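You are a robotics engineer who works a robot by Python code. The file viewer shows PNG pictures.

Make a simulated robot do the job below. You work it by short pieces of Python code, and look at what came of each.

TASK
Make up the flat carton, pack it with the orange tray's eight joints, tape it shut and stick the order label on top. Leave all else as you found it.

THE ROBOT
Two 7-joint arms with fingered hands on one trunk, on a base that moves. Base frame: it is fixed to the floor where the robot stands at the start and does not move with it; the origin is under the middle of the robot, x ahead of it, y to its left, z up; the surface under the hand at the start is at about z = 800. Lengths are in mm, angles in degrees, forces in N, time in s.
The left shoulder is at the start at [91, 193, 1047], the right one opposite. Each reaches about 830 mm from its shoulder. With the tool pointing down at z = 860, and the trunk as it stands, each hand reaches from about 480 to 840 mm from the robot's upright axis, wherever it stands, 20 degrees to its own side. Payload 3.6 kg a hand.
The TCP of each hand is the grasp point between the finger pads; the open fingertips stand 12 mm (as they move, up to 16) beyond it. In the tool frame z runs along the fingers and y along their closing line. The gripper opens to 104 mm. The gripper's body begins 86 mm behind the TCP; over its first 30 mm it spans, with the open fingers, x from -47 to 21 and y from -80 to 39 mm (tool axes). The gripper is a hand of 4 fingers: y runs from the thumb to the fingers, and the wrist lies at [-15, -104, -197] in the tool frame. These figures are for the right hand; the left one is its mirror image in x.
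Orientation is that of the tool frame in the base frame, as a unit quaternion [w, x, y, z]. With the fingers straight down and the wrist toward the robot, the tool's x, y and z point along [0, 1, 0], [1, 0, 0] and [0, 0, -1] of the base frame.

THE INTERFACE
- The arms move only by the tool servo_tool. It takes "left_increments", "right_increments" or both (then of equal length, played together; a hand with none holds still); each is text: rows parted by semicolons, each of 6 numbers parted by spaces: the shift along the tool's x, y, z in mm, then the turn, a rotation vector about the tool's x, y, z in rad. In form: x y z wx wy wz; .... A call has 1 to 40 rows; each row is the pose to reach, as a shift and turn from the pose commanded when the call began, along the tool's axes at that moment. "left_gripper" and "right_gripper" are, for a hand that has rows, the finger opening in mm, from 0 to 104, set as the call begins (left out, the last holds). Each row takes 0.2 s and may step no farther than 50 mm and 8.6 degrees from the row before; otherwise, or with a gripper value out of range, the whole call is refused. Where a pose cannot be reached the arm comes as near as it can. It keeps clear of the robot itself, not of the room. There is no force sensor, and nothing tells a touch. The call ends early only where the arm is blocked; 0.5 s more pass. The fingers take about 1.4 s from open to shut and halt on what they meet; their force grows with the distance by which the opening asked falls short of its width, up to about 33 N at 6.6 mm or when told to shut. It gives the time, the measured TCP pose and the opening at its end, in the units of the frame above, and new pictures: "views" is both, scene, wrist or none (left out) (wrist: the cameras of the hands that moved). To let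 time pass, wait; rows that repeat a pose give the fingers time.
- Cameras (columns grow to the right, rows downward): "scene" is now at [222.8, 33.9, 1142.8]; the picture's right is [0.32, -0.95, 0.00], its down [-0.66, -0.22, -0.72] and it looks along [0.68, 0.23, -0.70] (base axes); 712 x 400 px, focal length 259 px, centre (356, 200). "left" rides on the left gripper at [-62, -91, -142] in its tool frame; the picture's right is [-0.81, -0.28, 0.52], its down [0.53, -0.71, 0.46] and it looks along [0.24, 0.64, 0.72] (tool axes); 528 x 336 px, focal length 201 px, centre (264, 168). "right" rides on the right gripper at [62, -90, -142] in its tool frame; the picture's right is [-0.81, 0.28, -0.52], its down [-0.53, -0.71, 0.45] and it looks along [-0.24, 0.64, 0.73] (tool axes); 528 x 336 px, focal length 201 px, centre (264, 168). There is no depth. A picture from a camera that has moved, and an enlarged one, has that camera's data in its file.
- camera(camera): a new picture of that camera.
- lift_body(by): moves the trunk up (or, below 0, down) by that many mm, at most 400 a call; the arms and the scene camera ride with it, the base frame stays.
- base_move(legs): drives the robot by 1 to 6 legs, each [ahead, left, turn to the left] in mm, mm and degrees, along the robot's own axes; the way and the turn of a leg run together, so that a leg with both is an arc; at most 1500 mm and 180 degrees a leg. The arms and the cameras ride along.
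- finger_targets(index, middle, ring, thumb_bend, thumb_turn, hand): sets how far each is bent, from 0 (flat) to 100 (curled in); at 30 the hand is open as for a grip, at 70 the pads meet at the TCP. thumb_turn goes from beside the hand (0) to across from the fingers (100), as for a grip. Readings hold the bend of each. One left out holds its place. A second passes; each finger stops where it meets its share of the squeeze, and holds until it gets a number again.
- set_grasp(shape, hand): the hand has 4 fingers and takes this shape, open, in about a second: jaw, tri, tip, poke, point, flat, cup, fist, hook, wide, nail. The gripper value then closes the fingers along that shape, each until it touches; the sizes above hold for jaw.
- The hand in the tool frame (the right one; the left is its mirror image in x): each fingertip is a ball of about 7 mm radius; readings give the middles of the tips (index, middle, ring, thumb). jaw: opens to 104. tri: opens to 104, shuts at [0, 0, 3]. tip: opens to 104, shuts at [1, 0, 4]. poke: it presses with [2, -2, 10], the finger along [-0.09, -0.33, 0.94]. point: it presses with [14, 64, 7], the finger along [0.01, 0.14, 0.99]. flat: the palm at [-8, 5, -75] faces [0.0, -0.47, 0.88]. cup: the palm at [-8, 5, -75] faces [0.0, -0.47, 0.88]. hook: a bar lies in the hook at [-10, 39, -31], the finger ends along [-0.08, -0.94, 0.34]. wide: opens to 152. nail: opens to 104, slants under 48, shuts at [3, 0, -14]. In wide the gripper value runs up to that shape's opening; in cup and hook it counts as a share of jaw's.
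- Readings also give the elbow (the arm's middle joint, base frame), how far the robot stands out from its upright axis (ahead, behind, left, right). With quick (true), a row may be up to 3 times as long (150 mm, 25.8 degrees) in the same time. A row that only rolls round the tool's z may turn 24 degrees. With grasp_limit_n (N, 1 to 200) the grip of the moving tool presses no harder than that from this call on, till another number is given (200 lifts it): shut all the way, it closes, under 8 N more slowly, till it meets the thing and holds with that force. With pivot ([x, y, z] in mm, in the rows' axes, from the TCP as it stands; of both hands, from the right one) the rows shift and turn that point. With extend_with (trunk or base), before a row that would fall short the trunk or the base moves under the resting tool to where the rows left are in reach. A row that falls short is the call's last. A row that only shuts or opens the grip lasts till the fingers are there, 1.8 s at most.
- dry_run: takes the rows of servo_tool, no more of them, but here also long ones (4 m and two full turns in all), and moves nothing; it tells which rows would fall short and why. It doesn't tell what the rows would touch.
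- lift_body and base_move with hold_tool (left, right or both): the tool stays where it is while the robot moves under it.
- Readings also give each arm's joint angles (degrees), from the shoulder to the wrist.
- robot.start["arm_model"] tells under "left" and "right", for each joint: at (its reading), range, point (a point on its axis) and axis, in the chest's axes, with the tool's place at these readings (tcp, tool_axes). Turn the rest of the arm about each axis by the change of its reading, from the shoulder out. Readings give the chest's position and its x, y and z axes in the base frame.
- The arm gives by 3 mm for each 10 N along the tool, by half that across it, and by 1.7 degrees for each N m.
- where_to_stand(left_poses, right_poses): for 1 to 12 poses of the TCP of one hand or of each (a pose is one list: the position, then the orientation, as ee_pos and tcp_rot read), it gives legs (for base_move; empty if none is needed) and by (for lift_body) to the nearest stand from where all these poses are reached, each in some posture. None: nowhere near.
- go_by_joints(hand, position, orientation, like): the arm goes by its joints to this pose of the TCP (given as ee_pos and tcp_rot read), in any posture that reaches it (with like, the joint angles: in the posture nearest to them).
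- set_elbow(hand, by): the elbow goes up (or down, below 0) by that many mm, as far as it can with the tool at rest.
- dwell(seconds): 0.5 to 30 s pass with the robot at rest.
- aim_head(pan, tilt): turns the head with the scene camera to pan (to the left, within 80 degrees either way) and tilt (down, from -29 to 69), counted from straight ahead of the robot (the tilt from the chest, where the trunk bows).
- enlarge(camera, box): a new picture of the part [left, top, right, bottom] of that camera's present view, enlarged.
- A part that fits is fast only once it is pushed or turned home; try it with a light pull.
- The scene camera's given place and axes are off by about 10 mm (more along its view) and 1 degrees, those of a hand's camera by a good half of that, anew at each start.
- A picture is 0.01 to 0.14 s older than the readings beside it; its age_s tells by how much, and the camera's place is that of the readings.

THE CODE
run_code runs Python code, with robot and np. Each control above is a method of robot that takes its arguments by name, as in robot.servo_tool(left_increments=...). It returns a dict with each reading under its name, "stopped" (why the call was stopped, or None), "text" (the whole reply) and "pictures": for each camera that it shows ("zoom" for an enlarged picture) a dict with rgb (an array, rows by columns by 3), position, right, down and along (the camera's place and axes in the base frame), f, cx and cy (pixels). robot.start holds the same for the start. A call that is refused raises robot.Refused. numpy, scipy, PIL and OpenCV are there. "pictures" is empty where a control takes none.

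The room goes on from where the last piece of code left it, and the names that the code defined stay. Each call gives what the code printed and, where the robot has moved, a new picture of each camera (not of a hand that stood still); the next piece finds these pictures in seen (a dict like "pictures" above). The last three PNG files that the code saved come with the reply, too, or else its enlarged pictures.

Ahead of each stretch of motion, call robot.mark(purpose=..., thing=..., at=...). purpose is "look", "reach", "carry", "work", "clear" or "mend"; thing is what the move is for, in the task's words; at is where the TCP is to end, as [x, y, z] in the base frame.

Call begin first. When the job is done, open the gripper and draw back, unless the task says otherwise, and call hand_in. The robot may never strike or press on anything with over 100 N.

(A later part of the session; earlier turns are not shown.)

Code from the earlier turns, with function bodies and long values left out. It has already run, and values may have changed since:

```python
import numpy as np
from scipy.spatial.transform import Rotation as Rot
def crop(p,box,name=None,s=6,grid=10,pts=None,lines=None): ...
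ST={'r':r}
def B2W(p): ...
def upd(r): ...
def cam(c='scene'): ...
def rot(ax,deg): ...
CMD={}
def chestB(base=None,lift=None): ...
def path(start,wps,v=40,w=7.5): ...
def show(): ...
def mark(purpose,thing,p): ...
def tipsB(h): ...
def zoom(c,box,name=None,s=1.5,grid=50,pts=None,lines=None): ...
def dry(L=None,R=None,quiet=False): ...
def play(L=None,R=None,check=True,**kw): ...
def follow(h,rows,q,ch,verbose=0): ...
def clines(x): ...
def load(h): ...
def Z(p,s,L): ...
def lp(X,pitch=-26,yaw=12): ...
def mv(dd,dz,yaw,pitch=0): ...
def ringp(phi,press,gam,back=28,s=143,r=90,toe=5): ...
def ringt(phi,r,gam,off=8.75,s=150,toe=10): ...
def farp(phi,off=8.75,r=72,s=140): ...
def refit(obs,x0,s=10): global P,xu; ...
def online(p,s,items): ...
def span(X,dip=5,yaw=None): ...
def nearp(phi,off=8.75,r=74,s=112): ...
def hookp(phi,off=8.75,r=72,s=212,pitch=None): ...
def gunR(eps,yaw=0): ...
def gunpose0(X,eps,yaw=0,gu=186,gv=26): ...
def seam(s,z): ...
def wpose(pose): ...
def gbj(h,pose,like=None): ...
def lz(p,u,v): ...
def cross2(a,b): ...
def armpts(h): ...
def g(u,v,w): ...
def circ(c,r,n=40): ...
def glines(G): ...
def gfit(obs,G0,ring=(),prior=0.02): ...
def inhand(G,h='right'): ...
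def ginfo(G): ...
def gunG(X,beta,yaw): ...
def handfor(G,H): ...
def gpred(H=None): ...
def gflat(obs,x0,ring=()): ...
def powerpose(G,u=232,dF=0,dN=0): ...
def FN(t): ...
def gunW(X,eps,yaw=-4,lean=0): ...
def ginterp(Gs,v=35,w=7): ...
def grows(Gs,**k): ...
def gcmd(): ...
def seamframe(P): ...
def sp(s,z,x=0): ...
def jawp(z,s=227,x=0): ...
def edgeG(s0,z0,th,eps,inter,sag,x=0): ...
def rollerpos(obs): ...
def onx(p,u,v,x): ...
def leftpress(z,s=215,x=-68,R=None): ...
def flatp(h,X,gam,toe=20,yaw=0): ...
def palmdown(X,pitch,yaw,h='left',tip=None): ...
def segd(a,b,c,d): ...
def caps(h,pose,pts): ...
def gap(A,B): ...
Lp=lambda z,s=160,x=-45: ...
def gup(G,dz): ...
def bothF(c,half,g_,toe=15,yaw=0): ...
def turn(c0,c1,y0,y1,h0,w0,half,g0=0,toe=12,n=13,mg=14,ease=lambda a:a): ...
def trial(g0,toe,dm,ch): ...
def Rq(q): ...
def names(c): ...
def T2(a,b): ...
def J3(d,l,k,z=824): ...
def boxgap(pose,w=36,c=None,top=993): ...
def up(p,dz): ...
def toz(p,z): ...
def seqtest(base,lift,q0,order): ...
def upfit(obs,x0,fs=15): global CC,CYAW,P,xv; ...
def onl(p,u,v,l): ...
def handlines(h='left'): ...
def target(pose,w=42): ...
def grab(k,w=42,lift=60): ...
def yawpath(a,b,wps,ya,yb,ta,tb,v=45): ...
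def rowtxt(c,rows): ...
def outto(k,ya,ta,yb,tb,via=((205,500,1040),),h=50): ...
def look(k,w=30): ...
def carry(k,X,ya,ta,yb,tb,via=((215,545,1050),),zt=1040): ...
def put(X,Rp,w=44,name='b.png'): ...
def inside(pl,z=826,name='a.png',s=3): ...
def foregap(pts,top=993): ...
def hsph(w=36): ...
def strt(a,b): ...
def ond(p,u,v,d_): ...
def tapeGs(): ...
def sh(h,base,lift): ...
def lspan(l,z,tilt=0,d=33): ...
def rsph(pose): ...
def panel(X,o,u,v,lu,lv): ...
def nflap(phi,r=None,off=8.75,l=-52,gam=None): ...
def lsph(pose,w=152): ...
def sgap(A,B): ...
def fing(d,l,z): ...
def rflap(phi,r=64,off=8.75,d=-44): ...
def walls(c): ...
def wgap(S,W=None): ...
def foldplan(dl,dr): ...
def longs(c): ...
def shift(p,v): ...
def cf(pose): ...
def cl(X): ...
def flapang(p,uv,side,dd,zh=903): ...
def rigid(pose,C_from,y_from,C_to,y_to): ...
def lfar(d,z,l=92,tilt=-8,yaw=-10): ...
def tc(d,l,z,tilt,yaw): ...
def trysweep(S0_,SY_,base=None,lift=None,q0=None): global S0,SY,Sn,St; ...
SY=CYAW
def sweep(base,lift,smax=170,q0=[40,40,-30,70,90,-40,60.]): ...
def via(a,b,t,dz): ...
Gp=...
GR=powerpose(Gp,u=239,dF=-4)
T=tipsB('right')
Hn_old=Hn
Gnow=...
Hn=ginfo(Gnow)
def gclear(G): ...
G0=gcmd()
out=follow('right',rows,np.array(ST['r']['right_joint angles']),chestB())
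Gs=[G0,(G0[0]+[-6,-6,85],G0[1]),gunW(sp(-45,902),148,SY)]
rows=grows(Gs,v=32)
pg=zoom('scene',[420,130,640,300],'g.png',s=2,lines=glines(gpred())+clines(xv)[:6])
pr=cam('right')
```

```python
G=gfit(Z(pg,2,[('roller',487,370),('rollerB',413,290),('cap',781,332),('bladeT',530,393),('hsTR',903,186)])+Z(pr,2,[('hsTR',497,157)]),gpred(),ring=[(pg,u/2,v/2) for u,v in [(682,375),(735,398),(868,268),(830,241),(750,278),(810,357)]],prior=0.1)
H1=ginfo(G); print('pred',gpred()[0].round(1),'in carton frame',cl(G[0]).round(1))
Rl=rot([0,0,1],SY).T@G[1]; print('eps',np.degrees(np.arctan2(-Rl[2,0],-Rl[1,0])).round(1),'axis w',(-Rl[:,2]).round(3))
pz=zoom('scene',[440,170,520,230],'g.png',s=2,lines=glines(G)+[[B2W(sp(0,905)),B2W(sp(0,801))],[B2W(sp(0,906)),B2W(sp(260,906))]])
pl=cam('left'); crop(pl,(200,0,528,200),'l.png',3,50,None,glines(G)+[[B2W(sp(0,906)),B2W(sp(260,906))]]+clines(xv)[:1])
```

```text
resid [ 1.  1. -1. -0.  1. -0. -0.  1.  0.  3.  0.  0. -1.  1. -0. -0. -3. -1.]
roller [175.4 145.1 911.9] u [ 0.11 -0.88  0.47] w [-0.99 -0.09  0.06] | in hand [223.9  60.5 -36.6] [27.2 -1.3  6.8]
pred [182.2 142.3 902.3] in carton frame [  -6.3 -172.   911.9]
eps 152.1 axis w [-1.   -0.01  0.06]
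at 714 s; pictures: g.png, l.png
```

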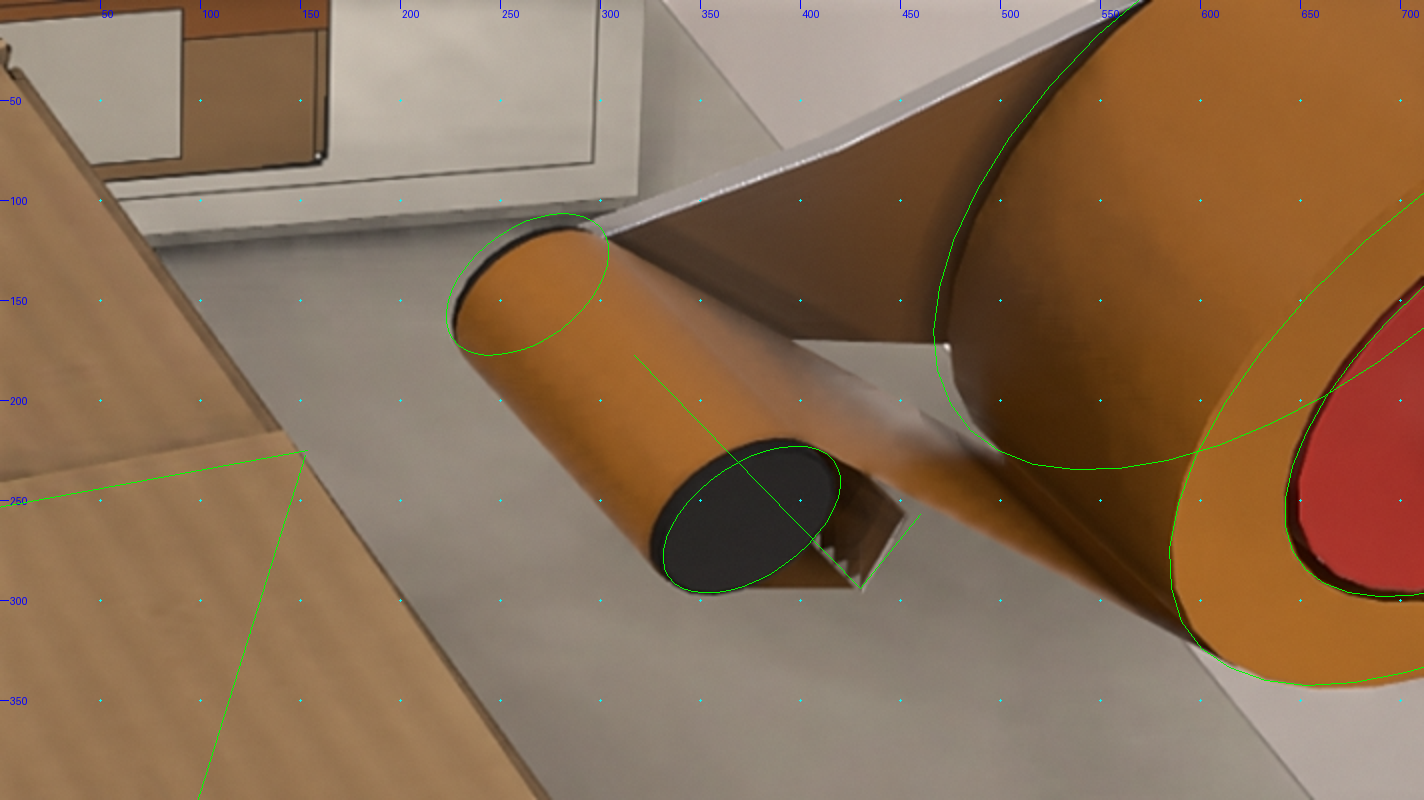

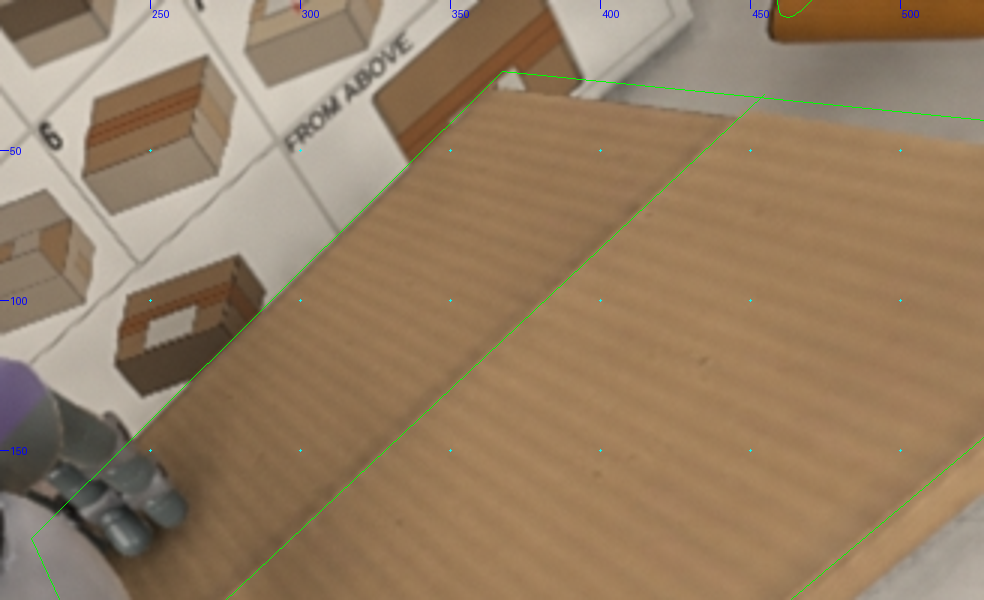

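```python
Hn=H1
Lh=lfar(46,904.5,l=84,tilt=0.8,yaw=-13)
Gs=[gcmd(),gunW(sp(-24,870),150,SY),gunW(sp(-13,868),150,SY)+(6,),gunW(sp(-5,868),150,SY)+(4,)]
rows=grows(Gs,v=18); out=follow('right',rows,np.array(ST['r']['right_joint angles']),chestB())
for G,o in zip(ginterp(Gs,v=18),out): print(G[0].round(0),gclear(G),o[0].round(0),'elb',o[3][3].round(0),'wr',o[3][5].round(0))
mark('work','tape, start on the right end wall of the carton',rows[-1][0])
play([Lh],rows); show(); print(load('left'),load('right'),ST['r']['right_bend'])
pg=zoom('scene',[400,150,600,300],'g.png',s=2,lines=glines(gpred())+clines(xv)[:6])
pl=zoom('left',[330,0,528,130],'l.png',2)
```

```text
[177. 152. 898.] (38, 101, 22) [ 71.  56. -43.  41.  29.  95.  12.] elb [-100.  -43.  960.] wr [ 136. -175.  860.]
[178. 158. 884.] (26, 96, 16) [ 71.  54. -42.  40.  27.  96.  10.] elb [-97. -38. 954.] wr [ 137. -170.  848.]
[180. 164. 870.] (14, 90, 10) [ 71.  53. -42.  38.  26.  98.   8.] elb [-94. -32. 948.] wr [ 139. -164.  837.]
[180. 169. 869.] (13, 85, 5) [ 69.  53. -41.  40.  26.  97.   7.] elb [-98. -33. 947.] wr [ 139. -159.  836.]
[179. 175. 868.] (12, 79, 0) [ 68.  53. -41.  43.  26.  96.   6.] elb [-102.  -35.  945.] wr [ 138. -153.  835.]
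[179. 179. 868.] (12, 75, 0) [ 67.  54. -40.  45.  26.  95.   6.] elb [-105.  -36.  944.] wr [ 138. -149.  835.]
[178. 183. 868.] (12, 71, 0) [ 66.  54. -39.  46.  26.  94.   5.] elb [-108.  -37.  943.] wr [ 137. -145.  835.]
left [157.8  406.59 914.5 ] off [ 1.98 -1.93  5.67] 0.4 deg w 81.2 q [135.  31. -99. 125.  59. -80.  91.] elb [  41.  726. 1150.]
right [253.69 -14.74 973.1 ] off [-0.71 -1.4   0.19] 0.7 deg w 21.9 q [ 68.  55. -43.  45.  28.  95.   4.] elb [-106.  -38.  949.]
base [-318.32  400.02   -0.06] lift 53.0 t 715.5
[-0.05  0.21  0.04] [-0.36  0.06  0.17] [92.0, 94.0, 91.0, 80.0, 94.0]
at 716 s; pictures: scene, right, g.png, l.png
```

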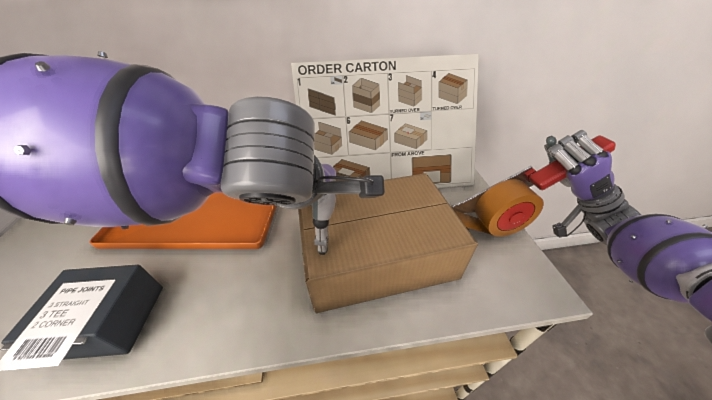

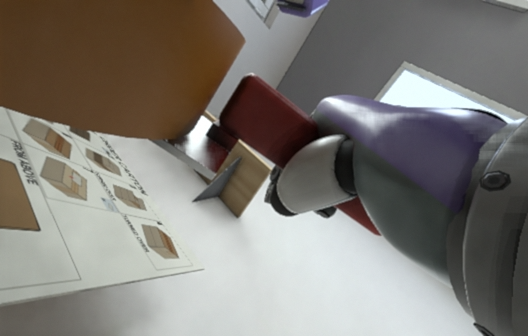

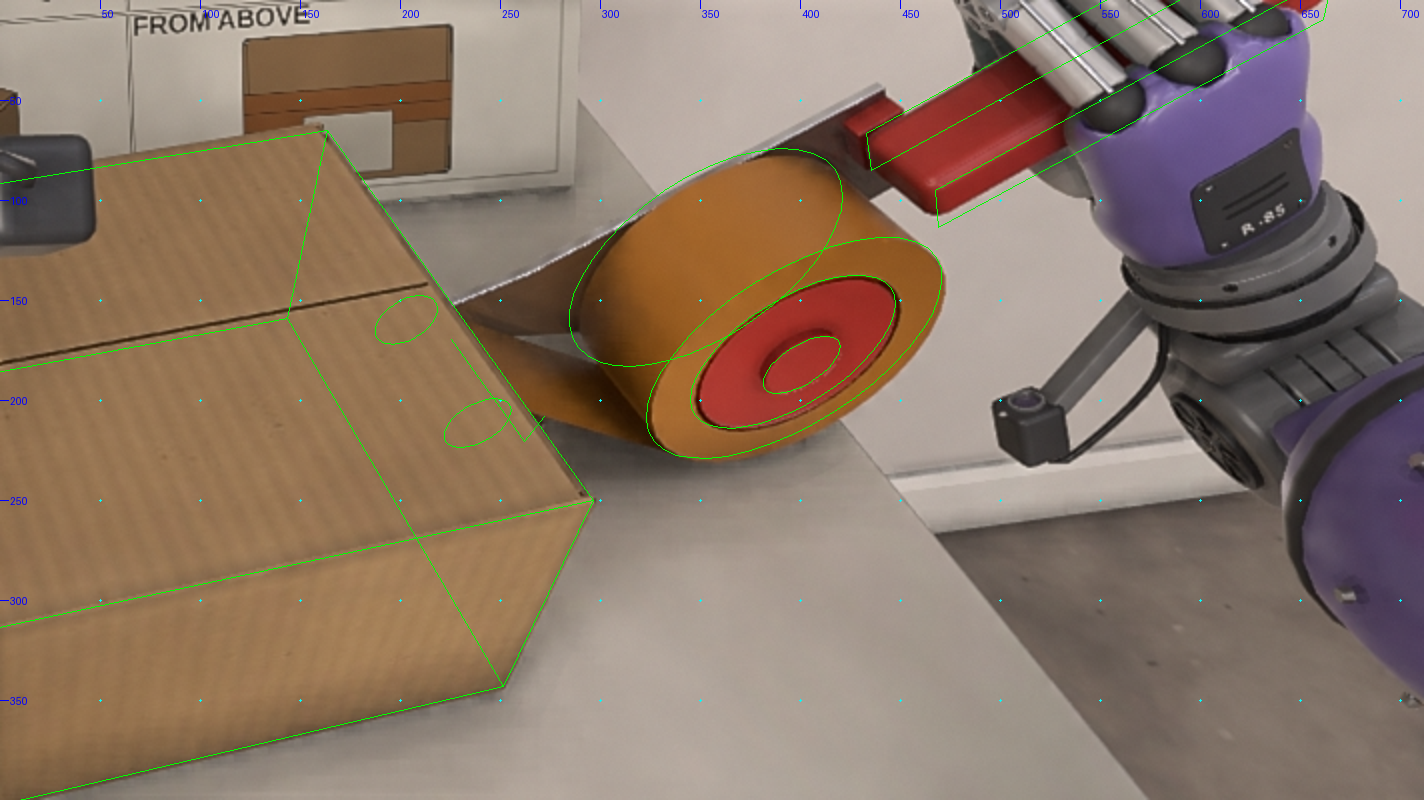

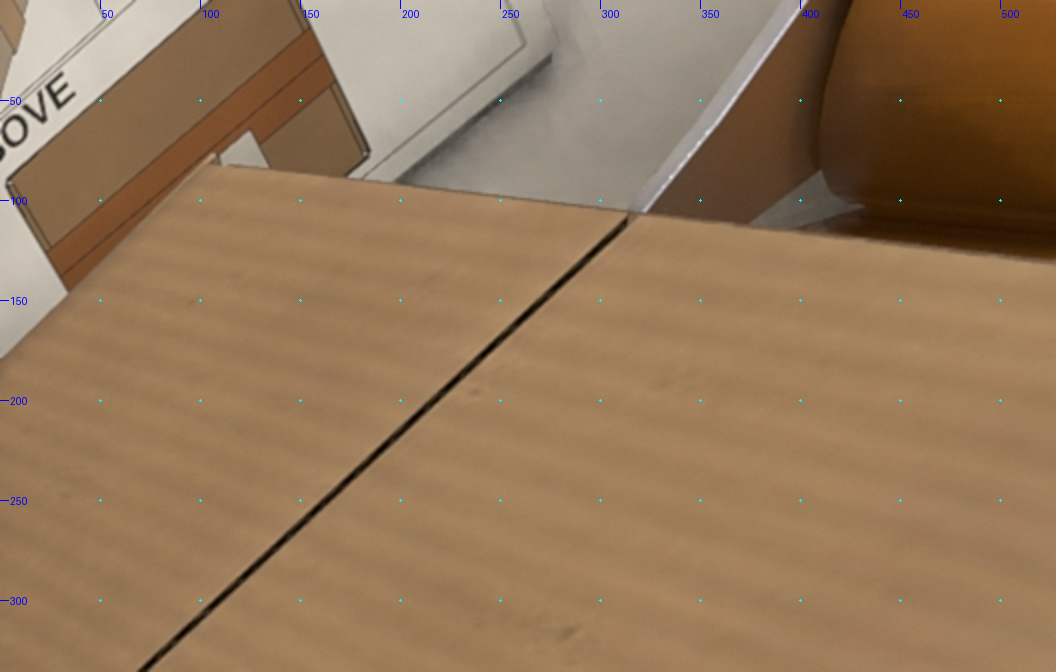

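```python
pr=cam('right')
pz=zoom('scene',[460,150,580,250],'g.png',s=2,lines=glines(gpred()))
crop(pr,(0,0,528,336),'r.png',2,50,None,glines(gpred()))
print('pred',cl(gpred()[0]).round(1))
```

```text
pred [  -2.1 -137.7  866.3]
at 716 s; pictures: g.png, r.png
```

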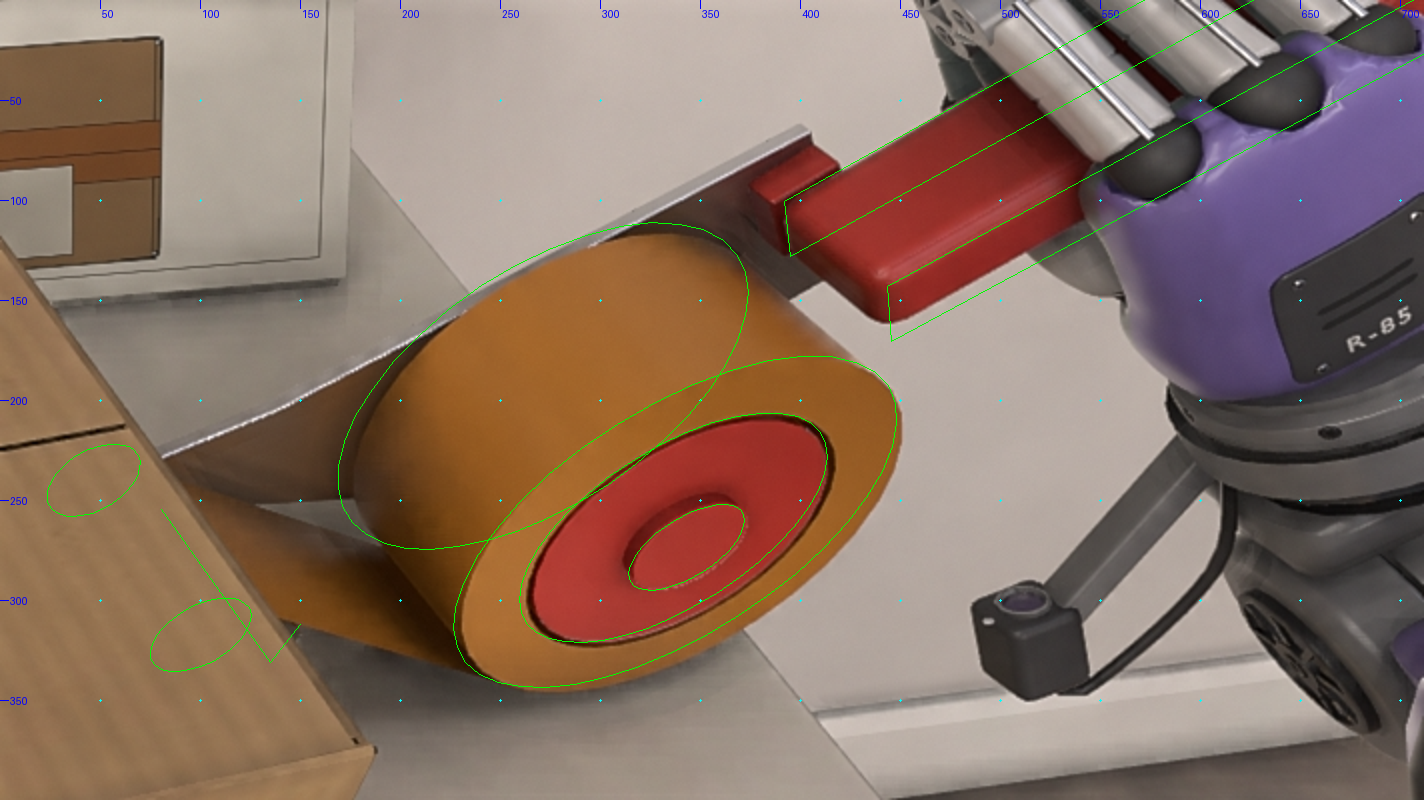

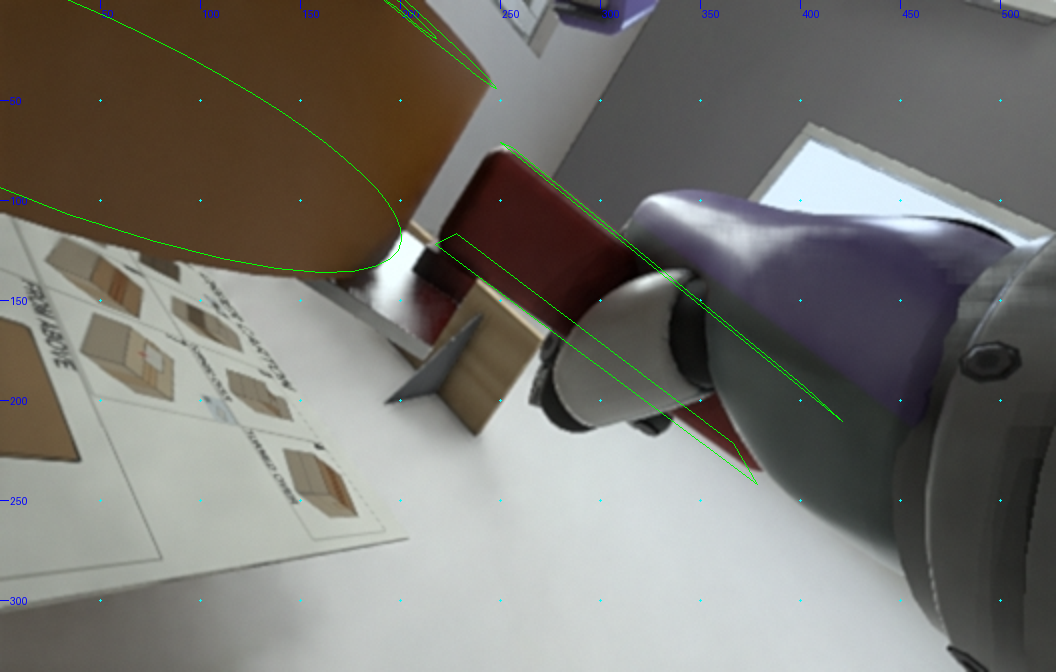

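```python
Gs=[gcmd(),gunW(sp(1,868),150,SY)]
play(None,grows(Gs,v=3)); show(); print(load('left'),load('right'),ST['r']['right_bend'])
print('pred',cl(gpred()[0]).round(1))
pz=zoom('scene',[400,150,600,300],'g.png',s=2,lines=glines(gpred())+clines(xv)[:6])
```

```text
left [157.8  406.59 914.5 ] off [ 1.98 -1.93  5.67] 0.4 deg w 81.2 q [135.  31. -99. 125.  59. -80.  91.] elb [  41.  726. 1150.]
right [253.06  -8.27 972.7 ] off [-0.83 -0.91 -0.21] 1.4 deg w 21.9 q [ 67.  55. -43.  47.  27.  94.   4.] elb [-109.  -39.  947.]
base [-318.32  400.02   -0.06] lift 53.0 t 716.3
[-0.05  0.21  0.04] [-0.63  0.13  0.47] [92.0, 94.0, 91.0, 80.0, 94.0]
pred [  -4.3 -132.6  864.5]
at 716 s; pictures: scene, right, g.png
```

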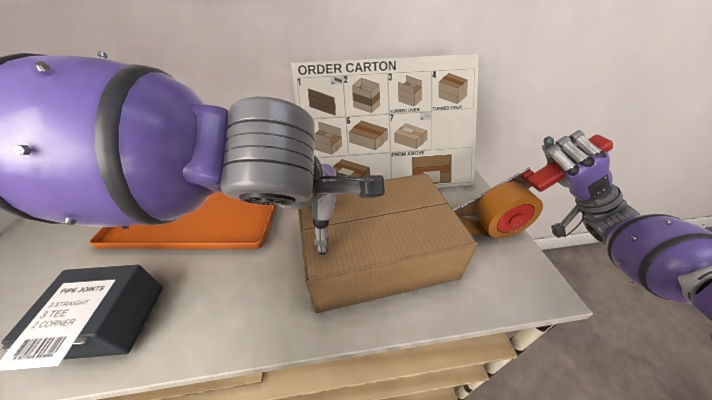

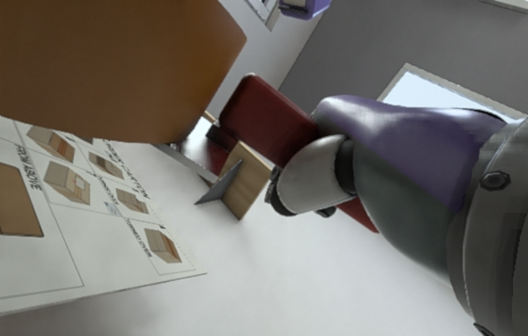

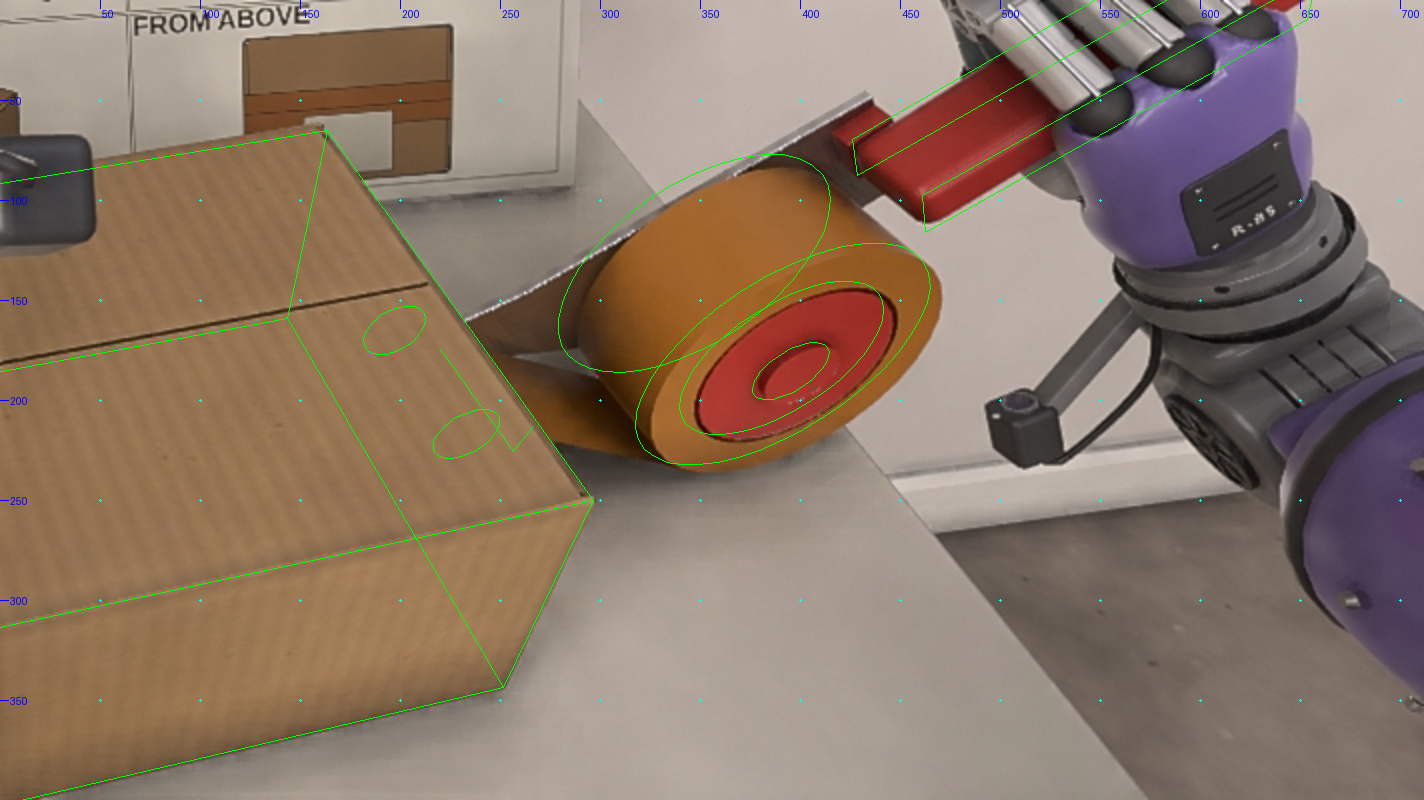

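```python
pr=cam('right')
pz=zoom('scene',[460,150,580,250],'g.png',s=2,lines=glines(gpred()))
crop(pr,(0,0,528,336),'r.png',2,50,None,glines(gpred()))
```

```text
at 716 s; pictures: g.png, r.png
```

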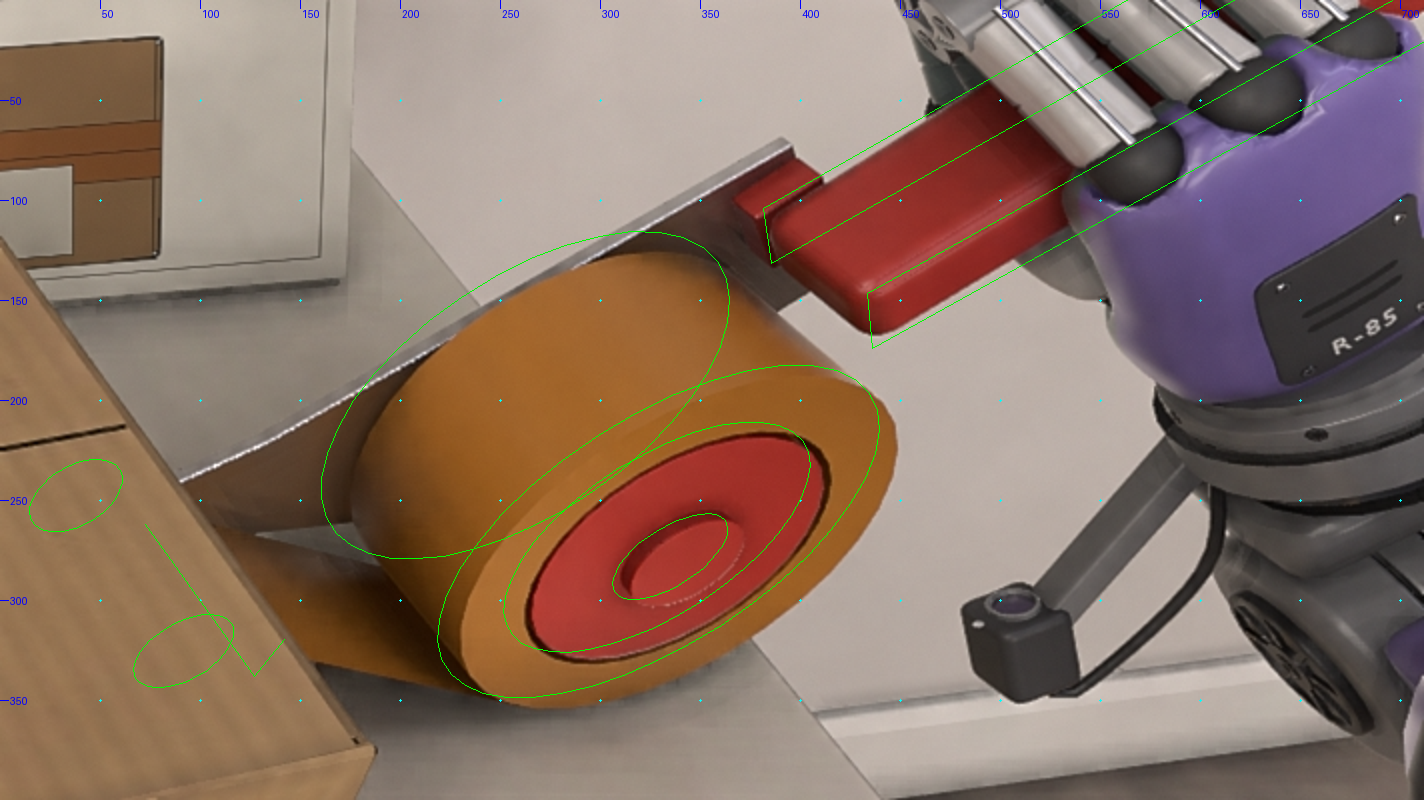

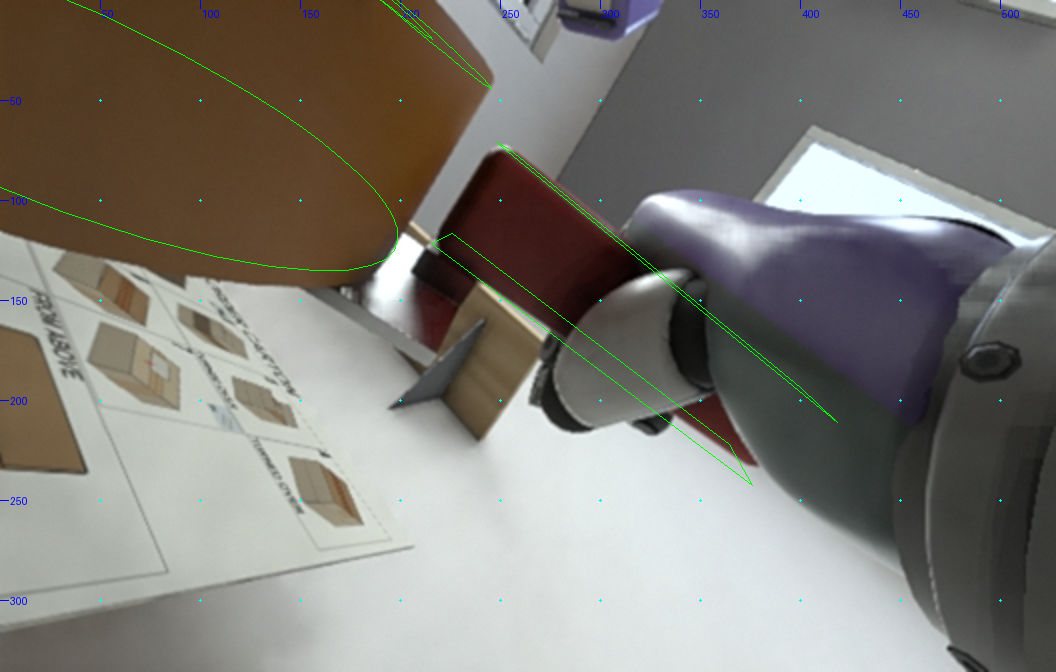

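```python
G=gfit(Z(pz,2,[('cap',687,564),('hsTR',875,330)])+Z(pr,2,[('hsTR',497,157)]),gpred(),ring=[(pz,u/2,v/2) for u,v in [(527,615),(595,661),(828,480),(775,434),(620,492),(745,600),(560,548),(680,641)]],prior=0.1)
H2=ginfo(G); print(cl(G[0]).round(1),gclear(G))
Rl=rot([0,0,1],SY).T@G[1]; print('eps',np.degrees(np.arctan2(-Rl[2,0],-Rl[1,0])).round(1),'axis w',(-Rl[:,2]).round(3))
crop(pz,(0,0,712,400),'g.png',2,50,None,glines(G))
```

```text
resid [ 1.  1. -0.  1.  1.  0. -0. -1. -0. -1. -0.  0. -0.  1.]
roller [172.5 177.9 849.3] u [ 0.1  -0.8   0.59] w [-0.99 -0.1   0.03] | in hand [228.1  47.3 -45.8] [28.5  0.8  1.9]
[  -6.3 -139.1  849.3] (6, 74, 0)
eps 143.7 axis w [-1.   -0.01  0.03]
at 716 s; pictures: g.png
```

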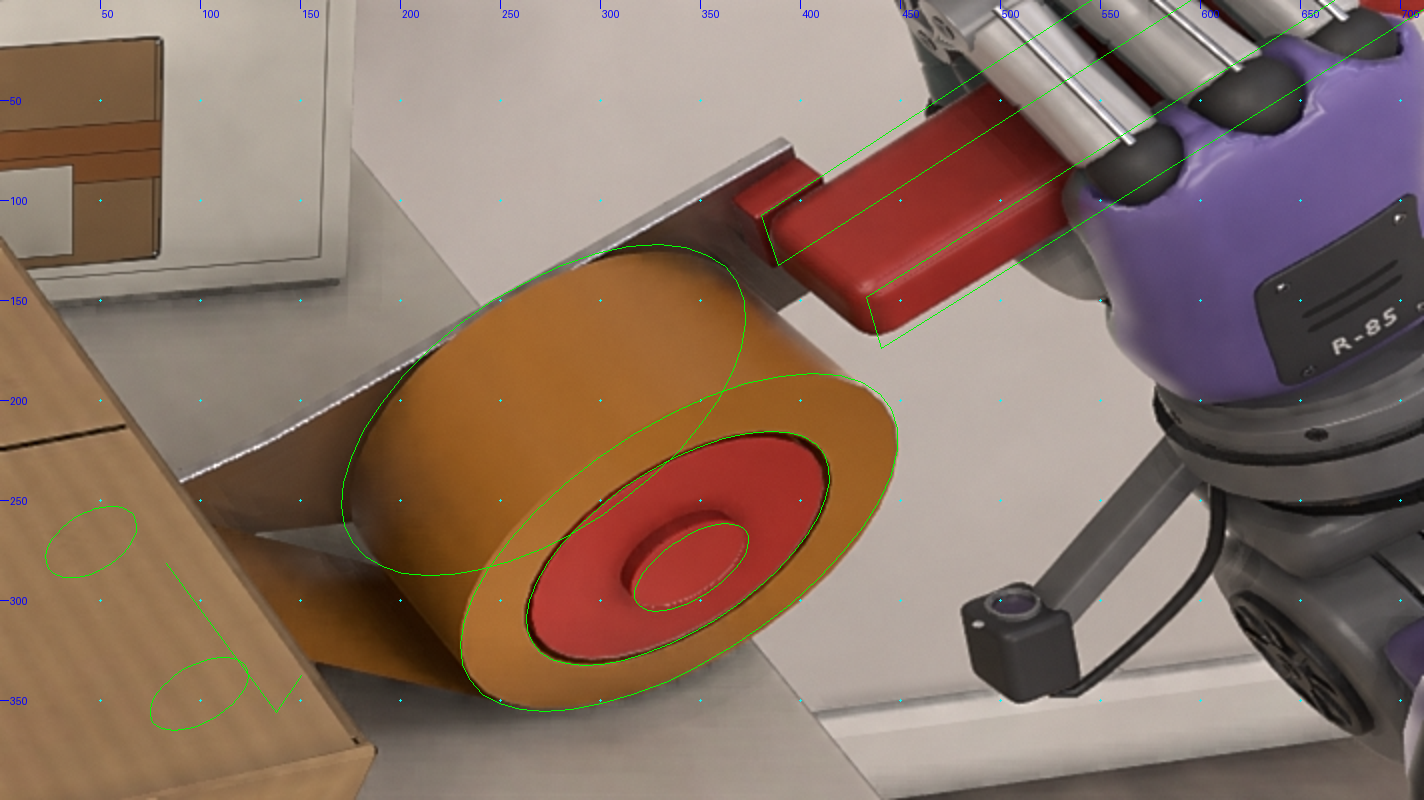

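```python
Gs=[gcmd(),edgeG(-1.75,897,0,151,6,16,3)+(9,),edgeG(-1.75,902.5,18,151,5.5,8,2)+(4,),edgeG(-1.75,902.5,38,141,4,0,1)+(4,)]
rows=grows(Gs,v=9); out=follow('right',rows,np.array(ST['r']['right_joint angles']),chestB())
print([cl(G[0]).round(0).tolist() for G in Gs],out[-1][0].round(0),max(o[1] for o in out))
mark('work','tape, up the right end wall of the carton',rows[-1][0])
play(None,rows); show(); print(load('left'),load('right'),ST['r']['right_bend'])
print('pred',cl(gpred()[0]).round(1))
pz=zoom('scene',[420,150,560,250],'g.png',s=2,lines=glines(gpred())+clines(xv)[:1])
pl=zoom('left',[380,0,528,100],'l.png',2)
```

```text
[[0.0, -129.0, 868.0], [3.0, -130.0, 911.0], [2.0, -134.0, 912.0], [1.0, -138.0, 907.0]] [ 67.  64. -37.  63.  23.  82.   3.] 0.1652261422818263
left [157.73 406.78 914.5 ] off [ 1.91 -1.74  5.67] 0.3 deg w 81.3 q [135.  31. -99. 125.  59. -80.  91.] elb [  41.  726. 1150.]
right [ 254.47    1.7  1043.  ] off [ 0.42 -0.84  0.42] 0.4 deg w 22.1 q [ 68.  65. -40.  62.  25.  83.   3.] elb [-132.  -68.  988.]
base [-318.23  400.06   -0.05] lift 53.0 t 718.5
[-0.09  0.16 -0.05] [0.2  0.08 0.06] [92.0, 94.0, 91.0, 80.0, 94.0]
pred [   0.7 -138.2  909.1]
at 718 s; pictures: scene, right, g.png, l.png
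```

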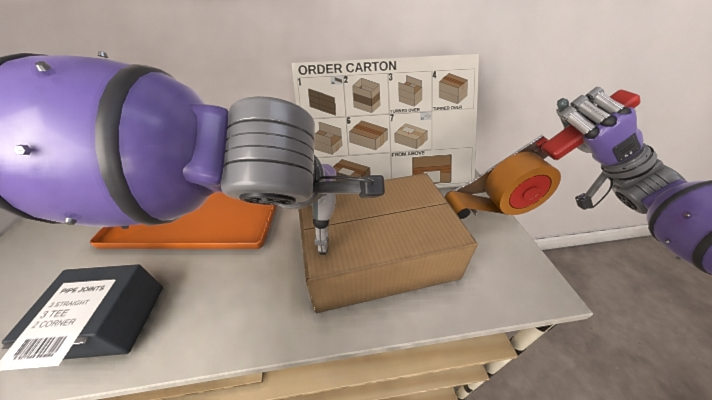

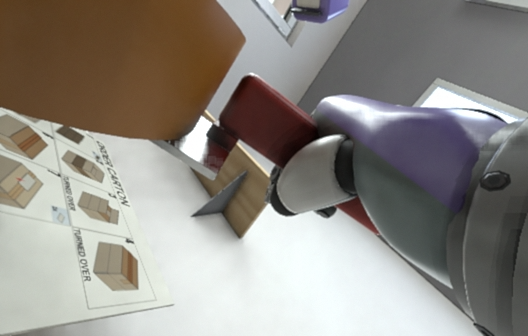

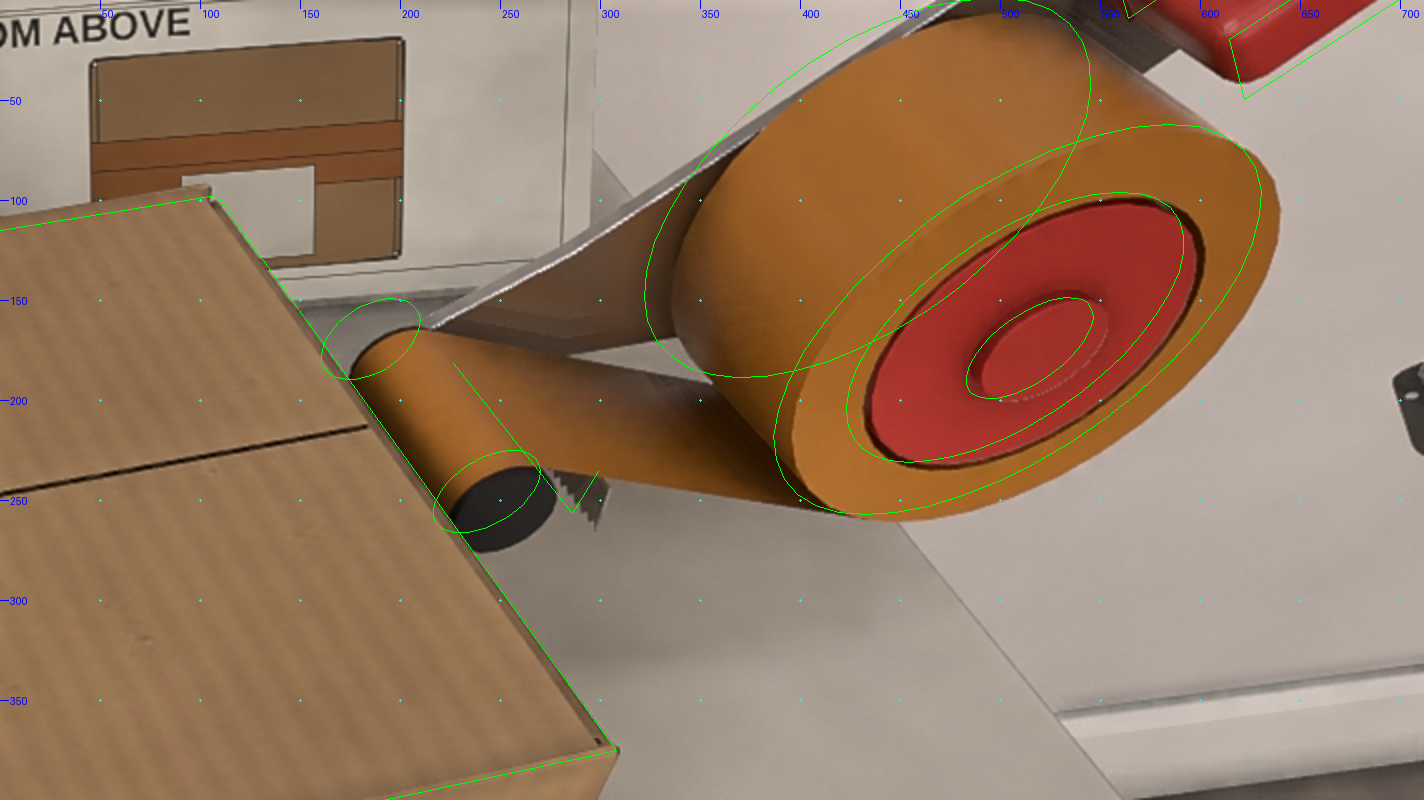

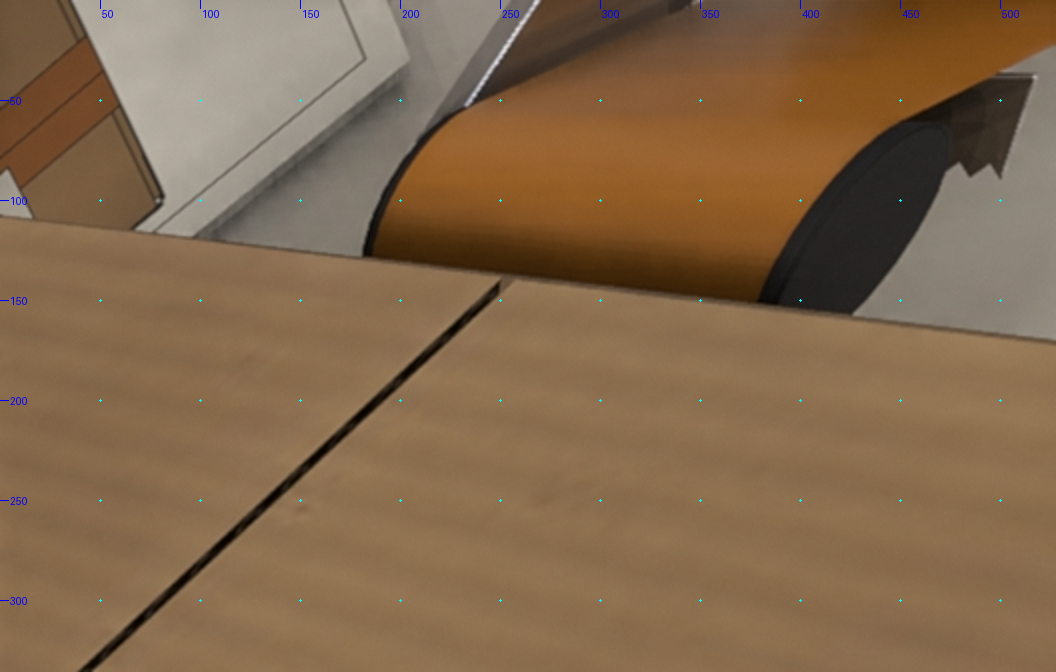

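```python
pr=cam('right')
G=gfit(Z(pz,2,[('roller',503,510),('rollerB',400,368),('cap',1045,352),('bladeT',595,528),('hsTR',1240,80)])+Z(pr,2,[('hsTR',497,157)]),gpred(),ring=[(pz,u/2,v/2) for u,v in [(865,415),(935,468),(1203,255),(1140,198),(985,265),(1090,410)]],prior=0.1)
H2=ginfo(G); print(cl(G[0]).round(1),'H1',H1[0].round(1))
Rl=rot([0,0,1],SY).T@G[1]; print('eps',np.degrees(np.arctan2(-Rl[2,0],-Rl[1,0])).round(1),'axis w',(-Rl[:,2]).round(3))
crop(pz,(0,0,712,400),'g.png',2,50,None,glines(G))
crop(pl,(0,0,528,336),'l.png',2,50,None,glines(G)+[[B2W(sp(3.5,906,-90)),B2W(sp(3.5,906,90))],[B2W(sp(3.5,906)),B2W(sp(200,906))]])
```

```text
resid [ 1.  1. -2. -1.  1.  1. -0.  1.  1.  1.  1.  2.  0. -1.  0.  0. -3.  0.]
roller [180.1 172.5 900.2] u [ 0.08 -0.75  0.66] w [-1.   -0.08  0.03] | in hand [225.3  50.5 -41.8] [28.4 -0.1  4.5]
[   0.7 -145.2  900.2] H1 [223.9  60.5 -36.6]
eps 138.8 axis w [-1.    0.01  0.03]
at 718 s; pictures: g.png, l.png
```

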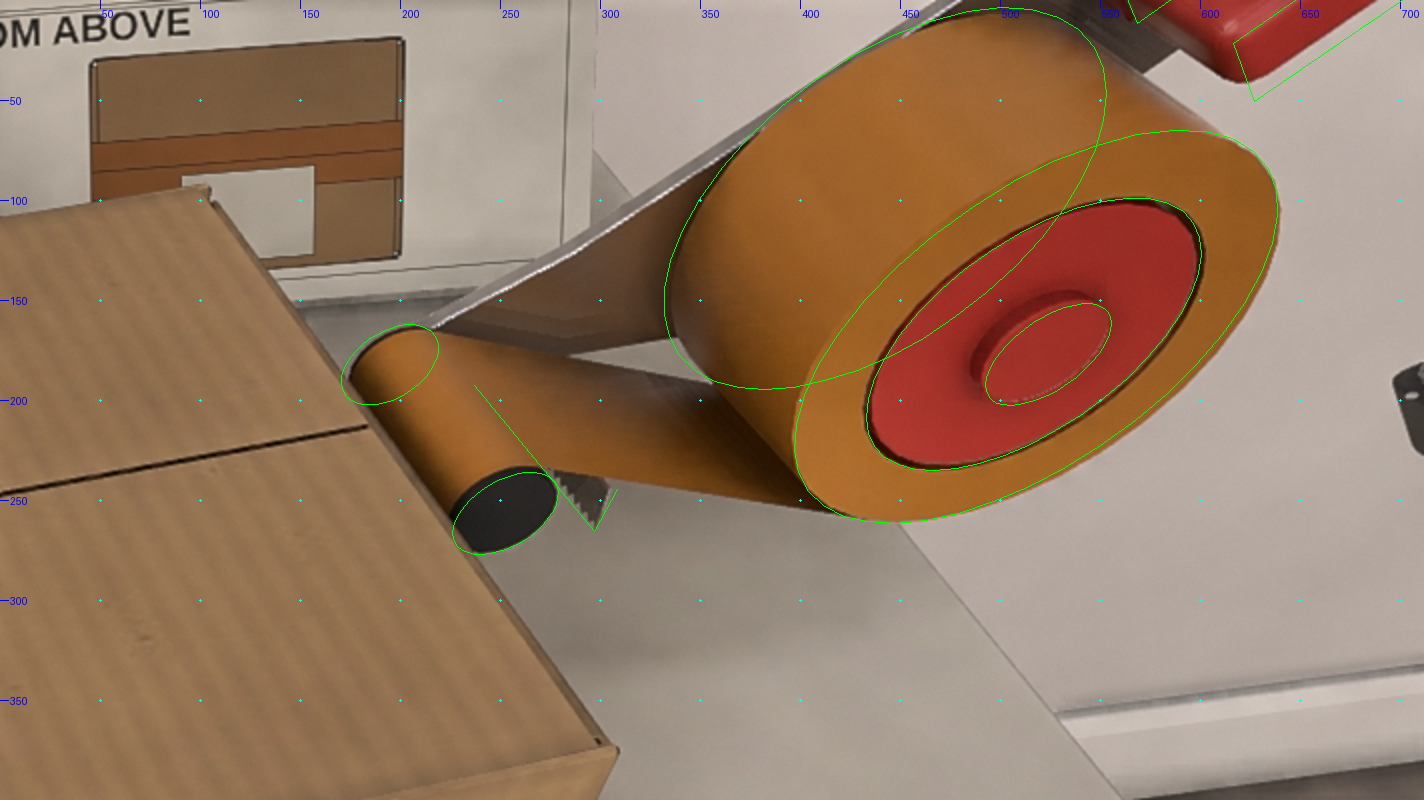

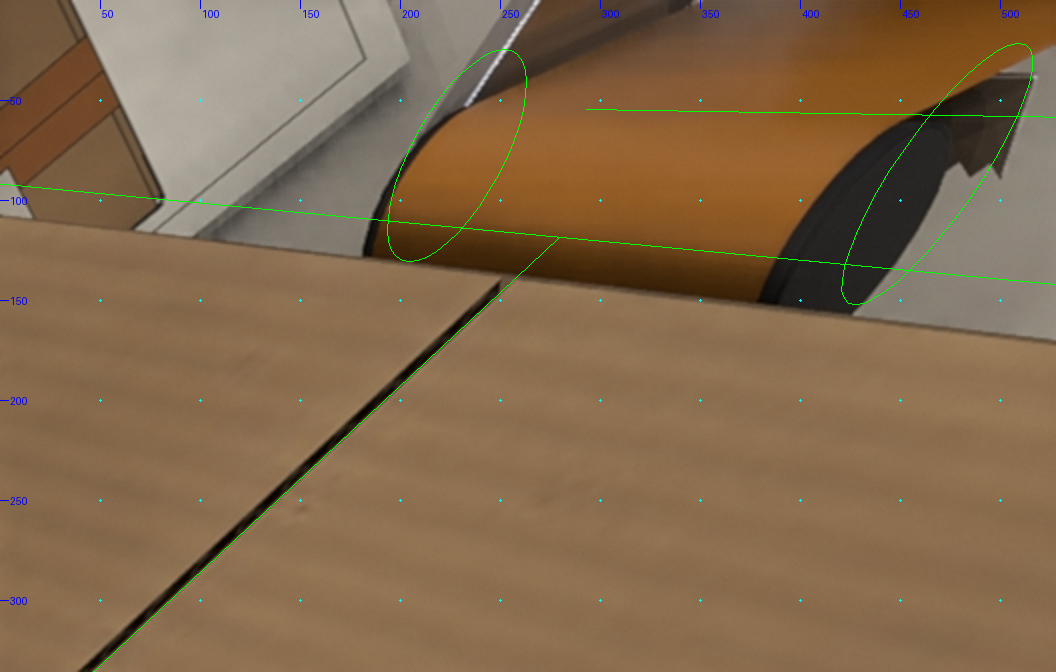

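```python
Hn=H2
Gs=[gcmd(),edgeG(-1.75,902.5,22,137,1.5,0)+(5,),edgeG(-1.75,902.5,45,126,0,0)+(5,),edgeG(3.5,906,68,106,-0.5,0)+(5,),edgeG(5,906,90,88,1,0)+(5,),edgeG(14,906,90,85,5,0)+(4,),edgeG(28,906,90,85,5,0)+(8,)]
rows=grows(Gs,v=9); out=follow('right',rows,np.array(ST['r']['right_joint angles']),chestB())
print([cl(G[0]).round(0).tolist() for G in Gs],out[-1][0].round(0),max(o[1] for o in out),len(rows))
mark('work','tape, over the edge onto the top seam of the carton',rows[-1][0])
play(None,rows); show(); print(load('left'),load('right'),ST['r']['right_bend'])
print('pred',cl(gpred()[0]).round(1))
pz=zoom('scene',[360,110,560,250],'g.png',s=2,lines=glines(gpred())+clines(xv)[:1])
pl=zoom('left',[330,0,528,130],'l.png',2)
```

```text
[[1.0, -145.0, 899.0], [0.0, -141.0, 906.0], [0.0, -140.0, 911.0], [0.0, -131.0, 918.0], [0.0, -125.0, 917.0], [0.0, -116.0, 913.0], [0.0, -102.0, 913.0]] [105.  71. -52. 107. -36.  46.  36.] 0.12535889067765013 15
left [157.51 406.81 914.4 ] off [ 1.69 -1.71  5.57] 0.3 deg w 81.3 q [ 135.   31. -100.  125.   58.  -80.   92.] elb [  42.  727. 1149.]
right [ 231.08  231.67 1143.  ] off [-0.16 -0.97  2.63] 0.7 deg w 22.0 q [104.  71. -51. 107. -36.  47.  37.] elb [-114.  -81. 1078.]
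base [-318.23  400.06   -0.06] lift 53.0 t 721.9
[-0.09  0.16 -0.05] [ 0.26  0.29 -0.03] [92.0, 94.0, 91.0, 81.0, 93.0]
pred [  -2. -101.  916.]
at 722 s; pictures: scene, right, g.png, l.png
```

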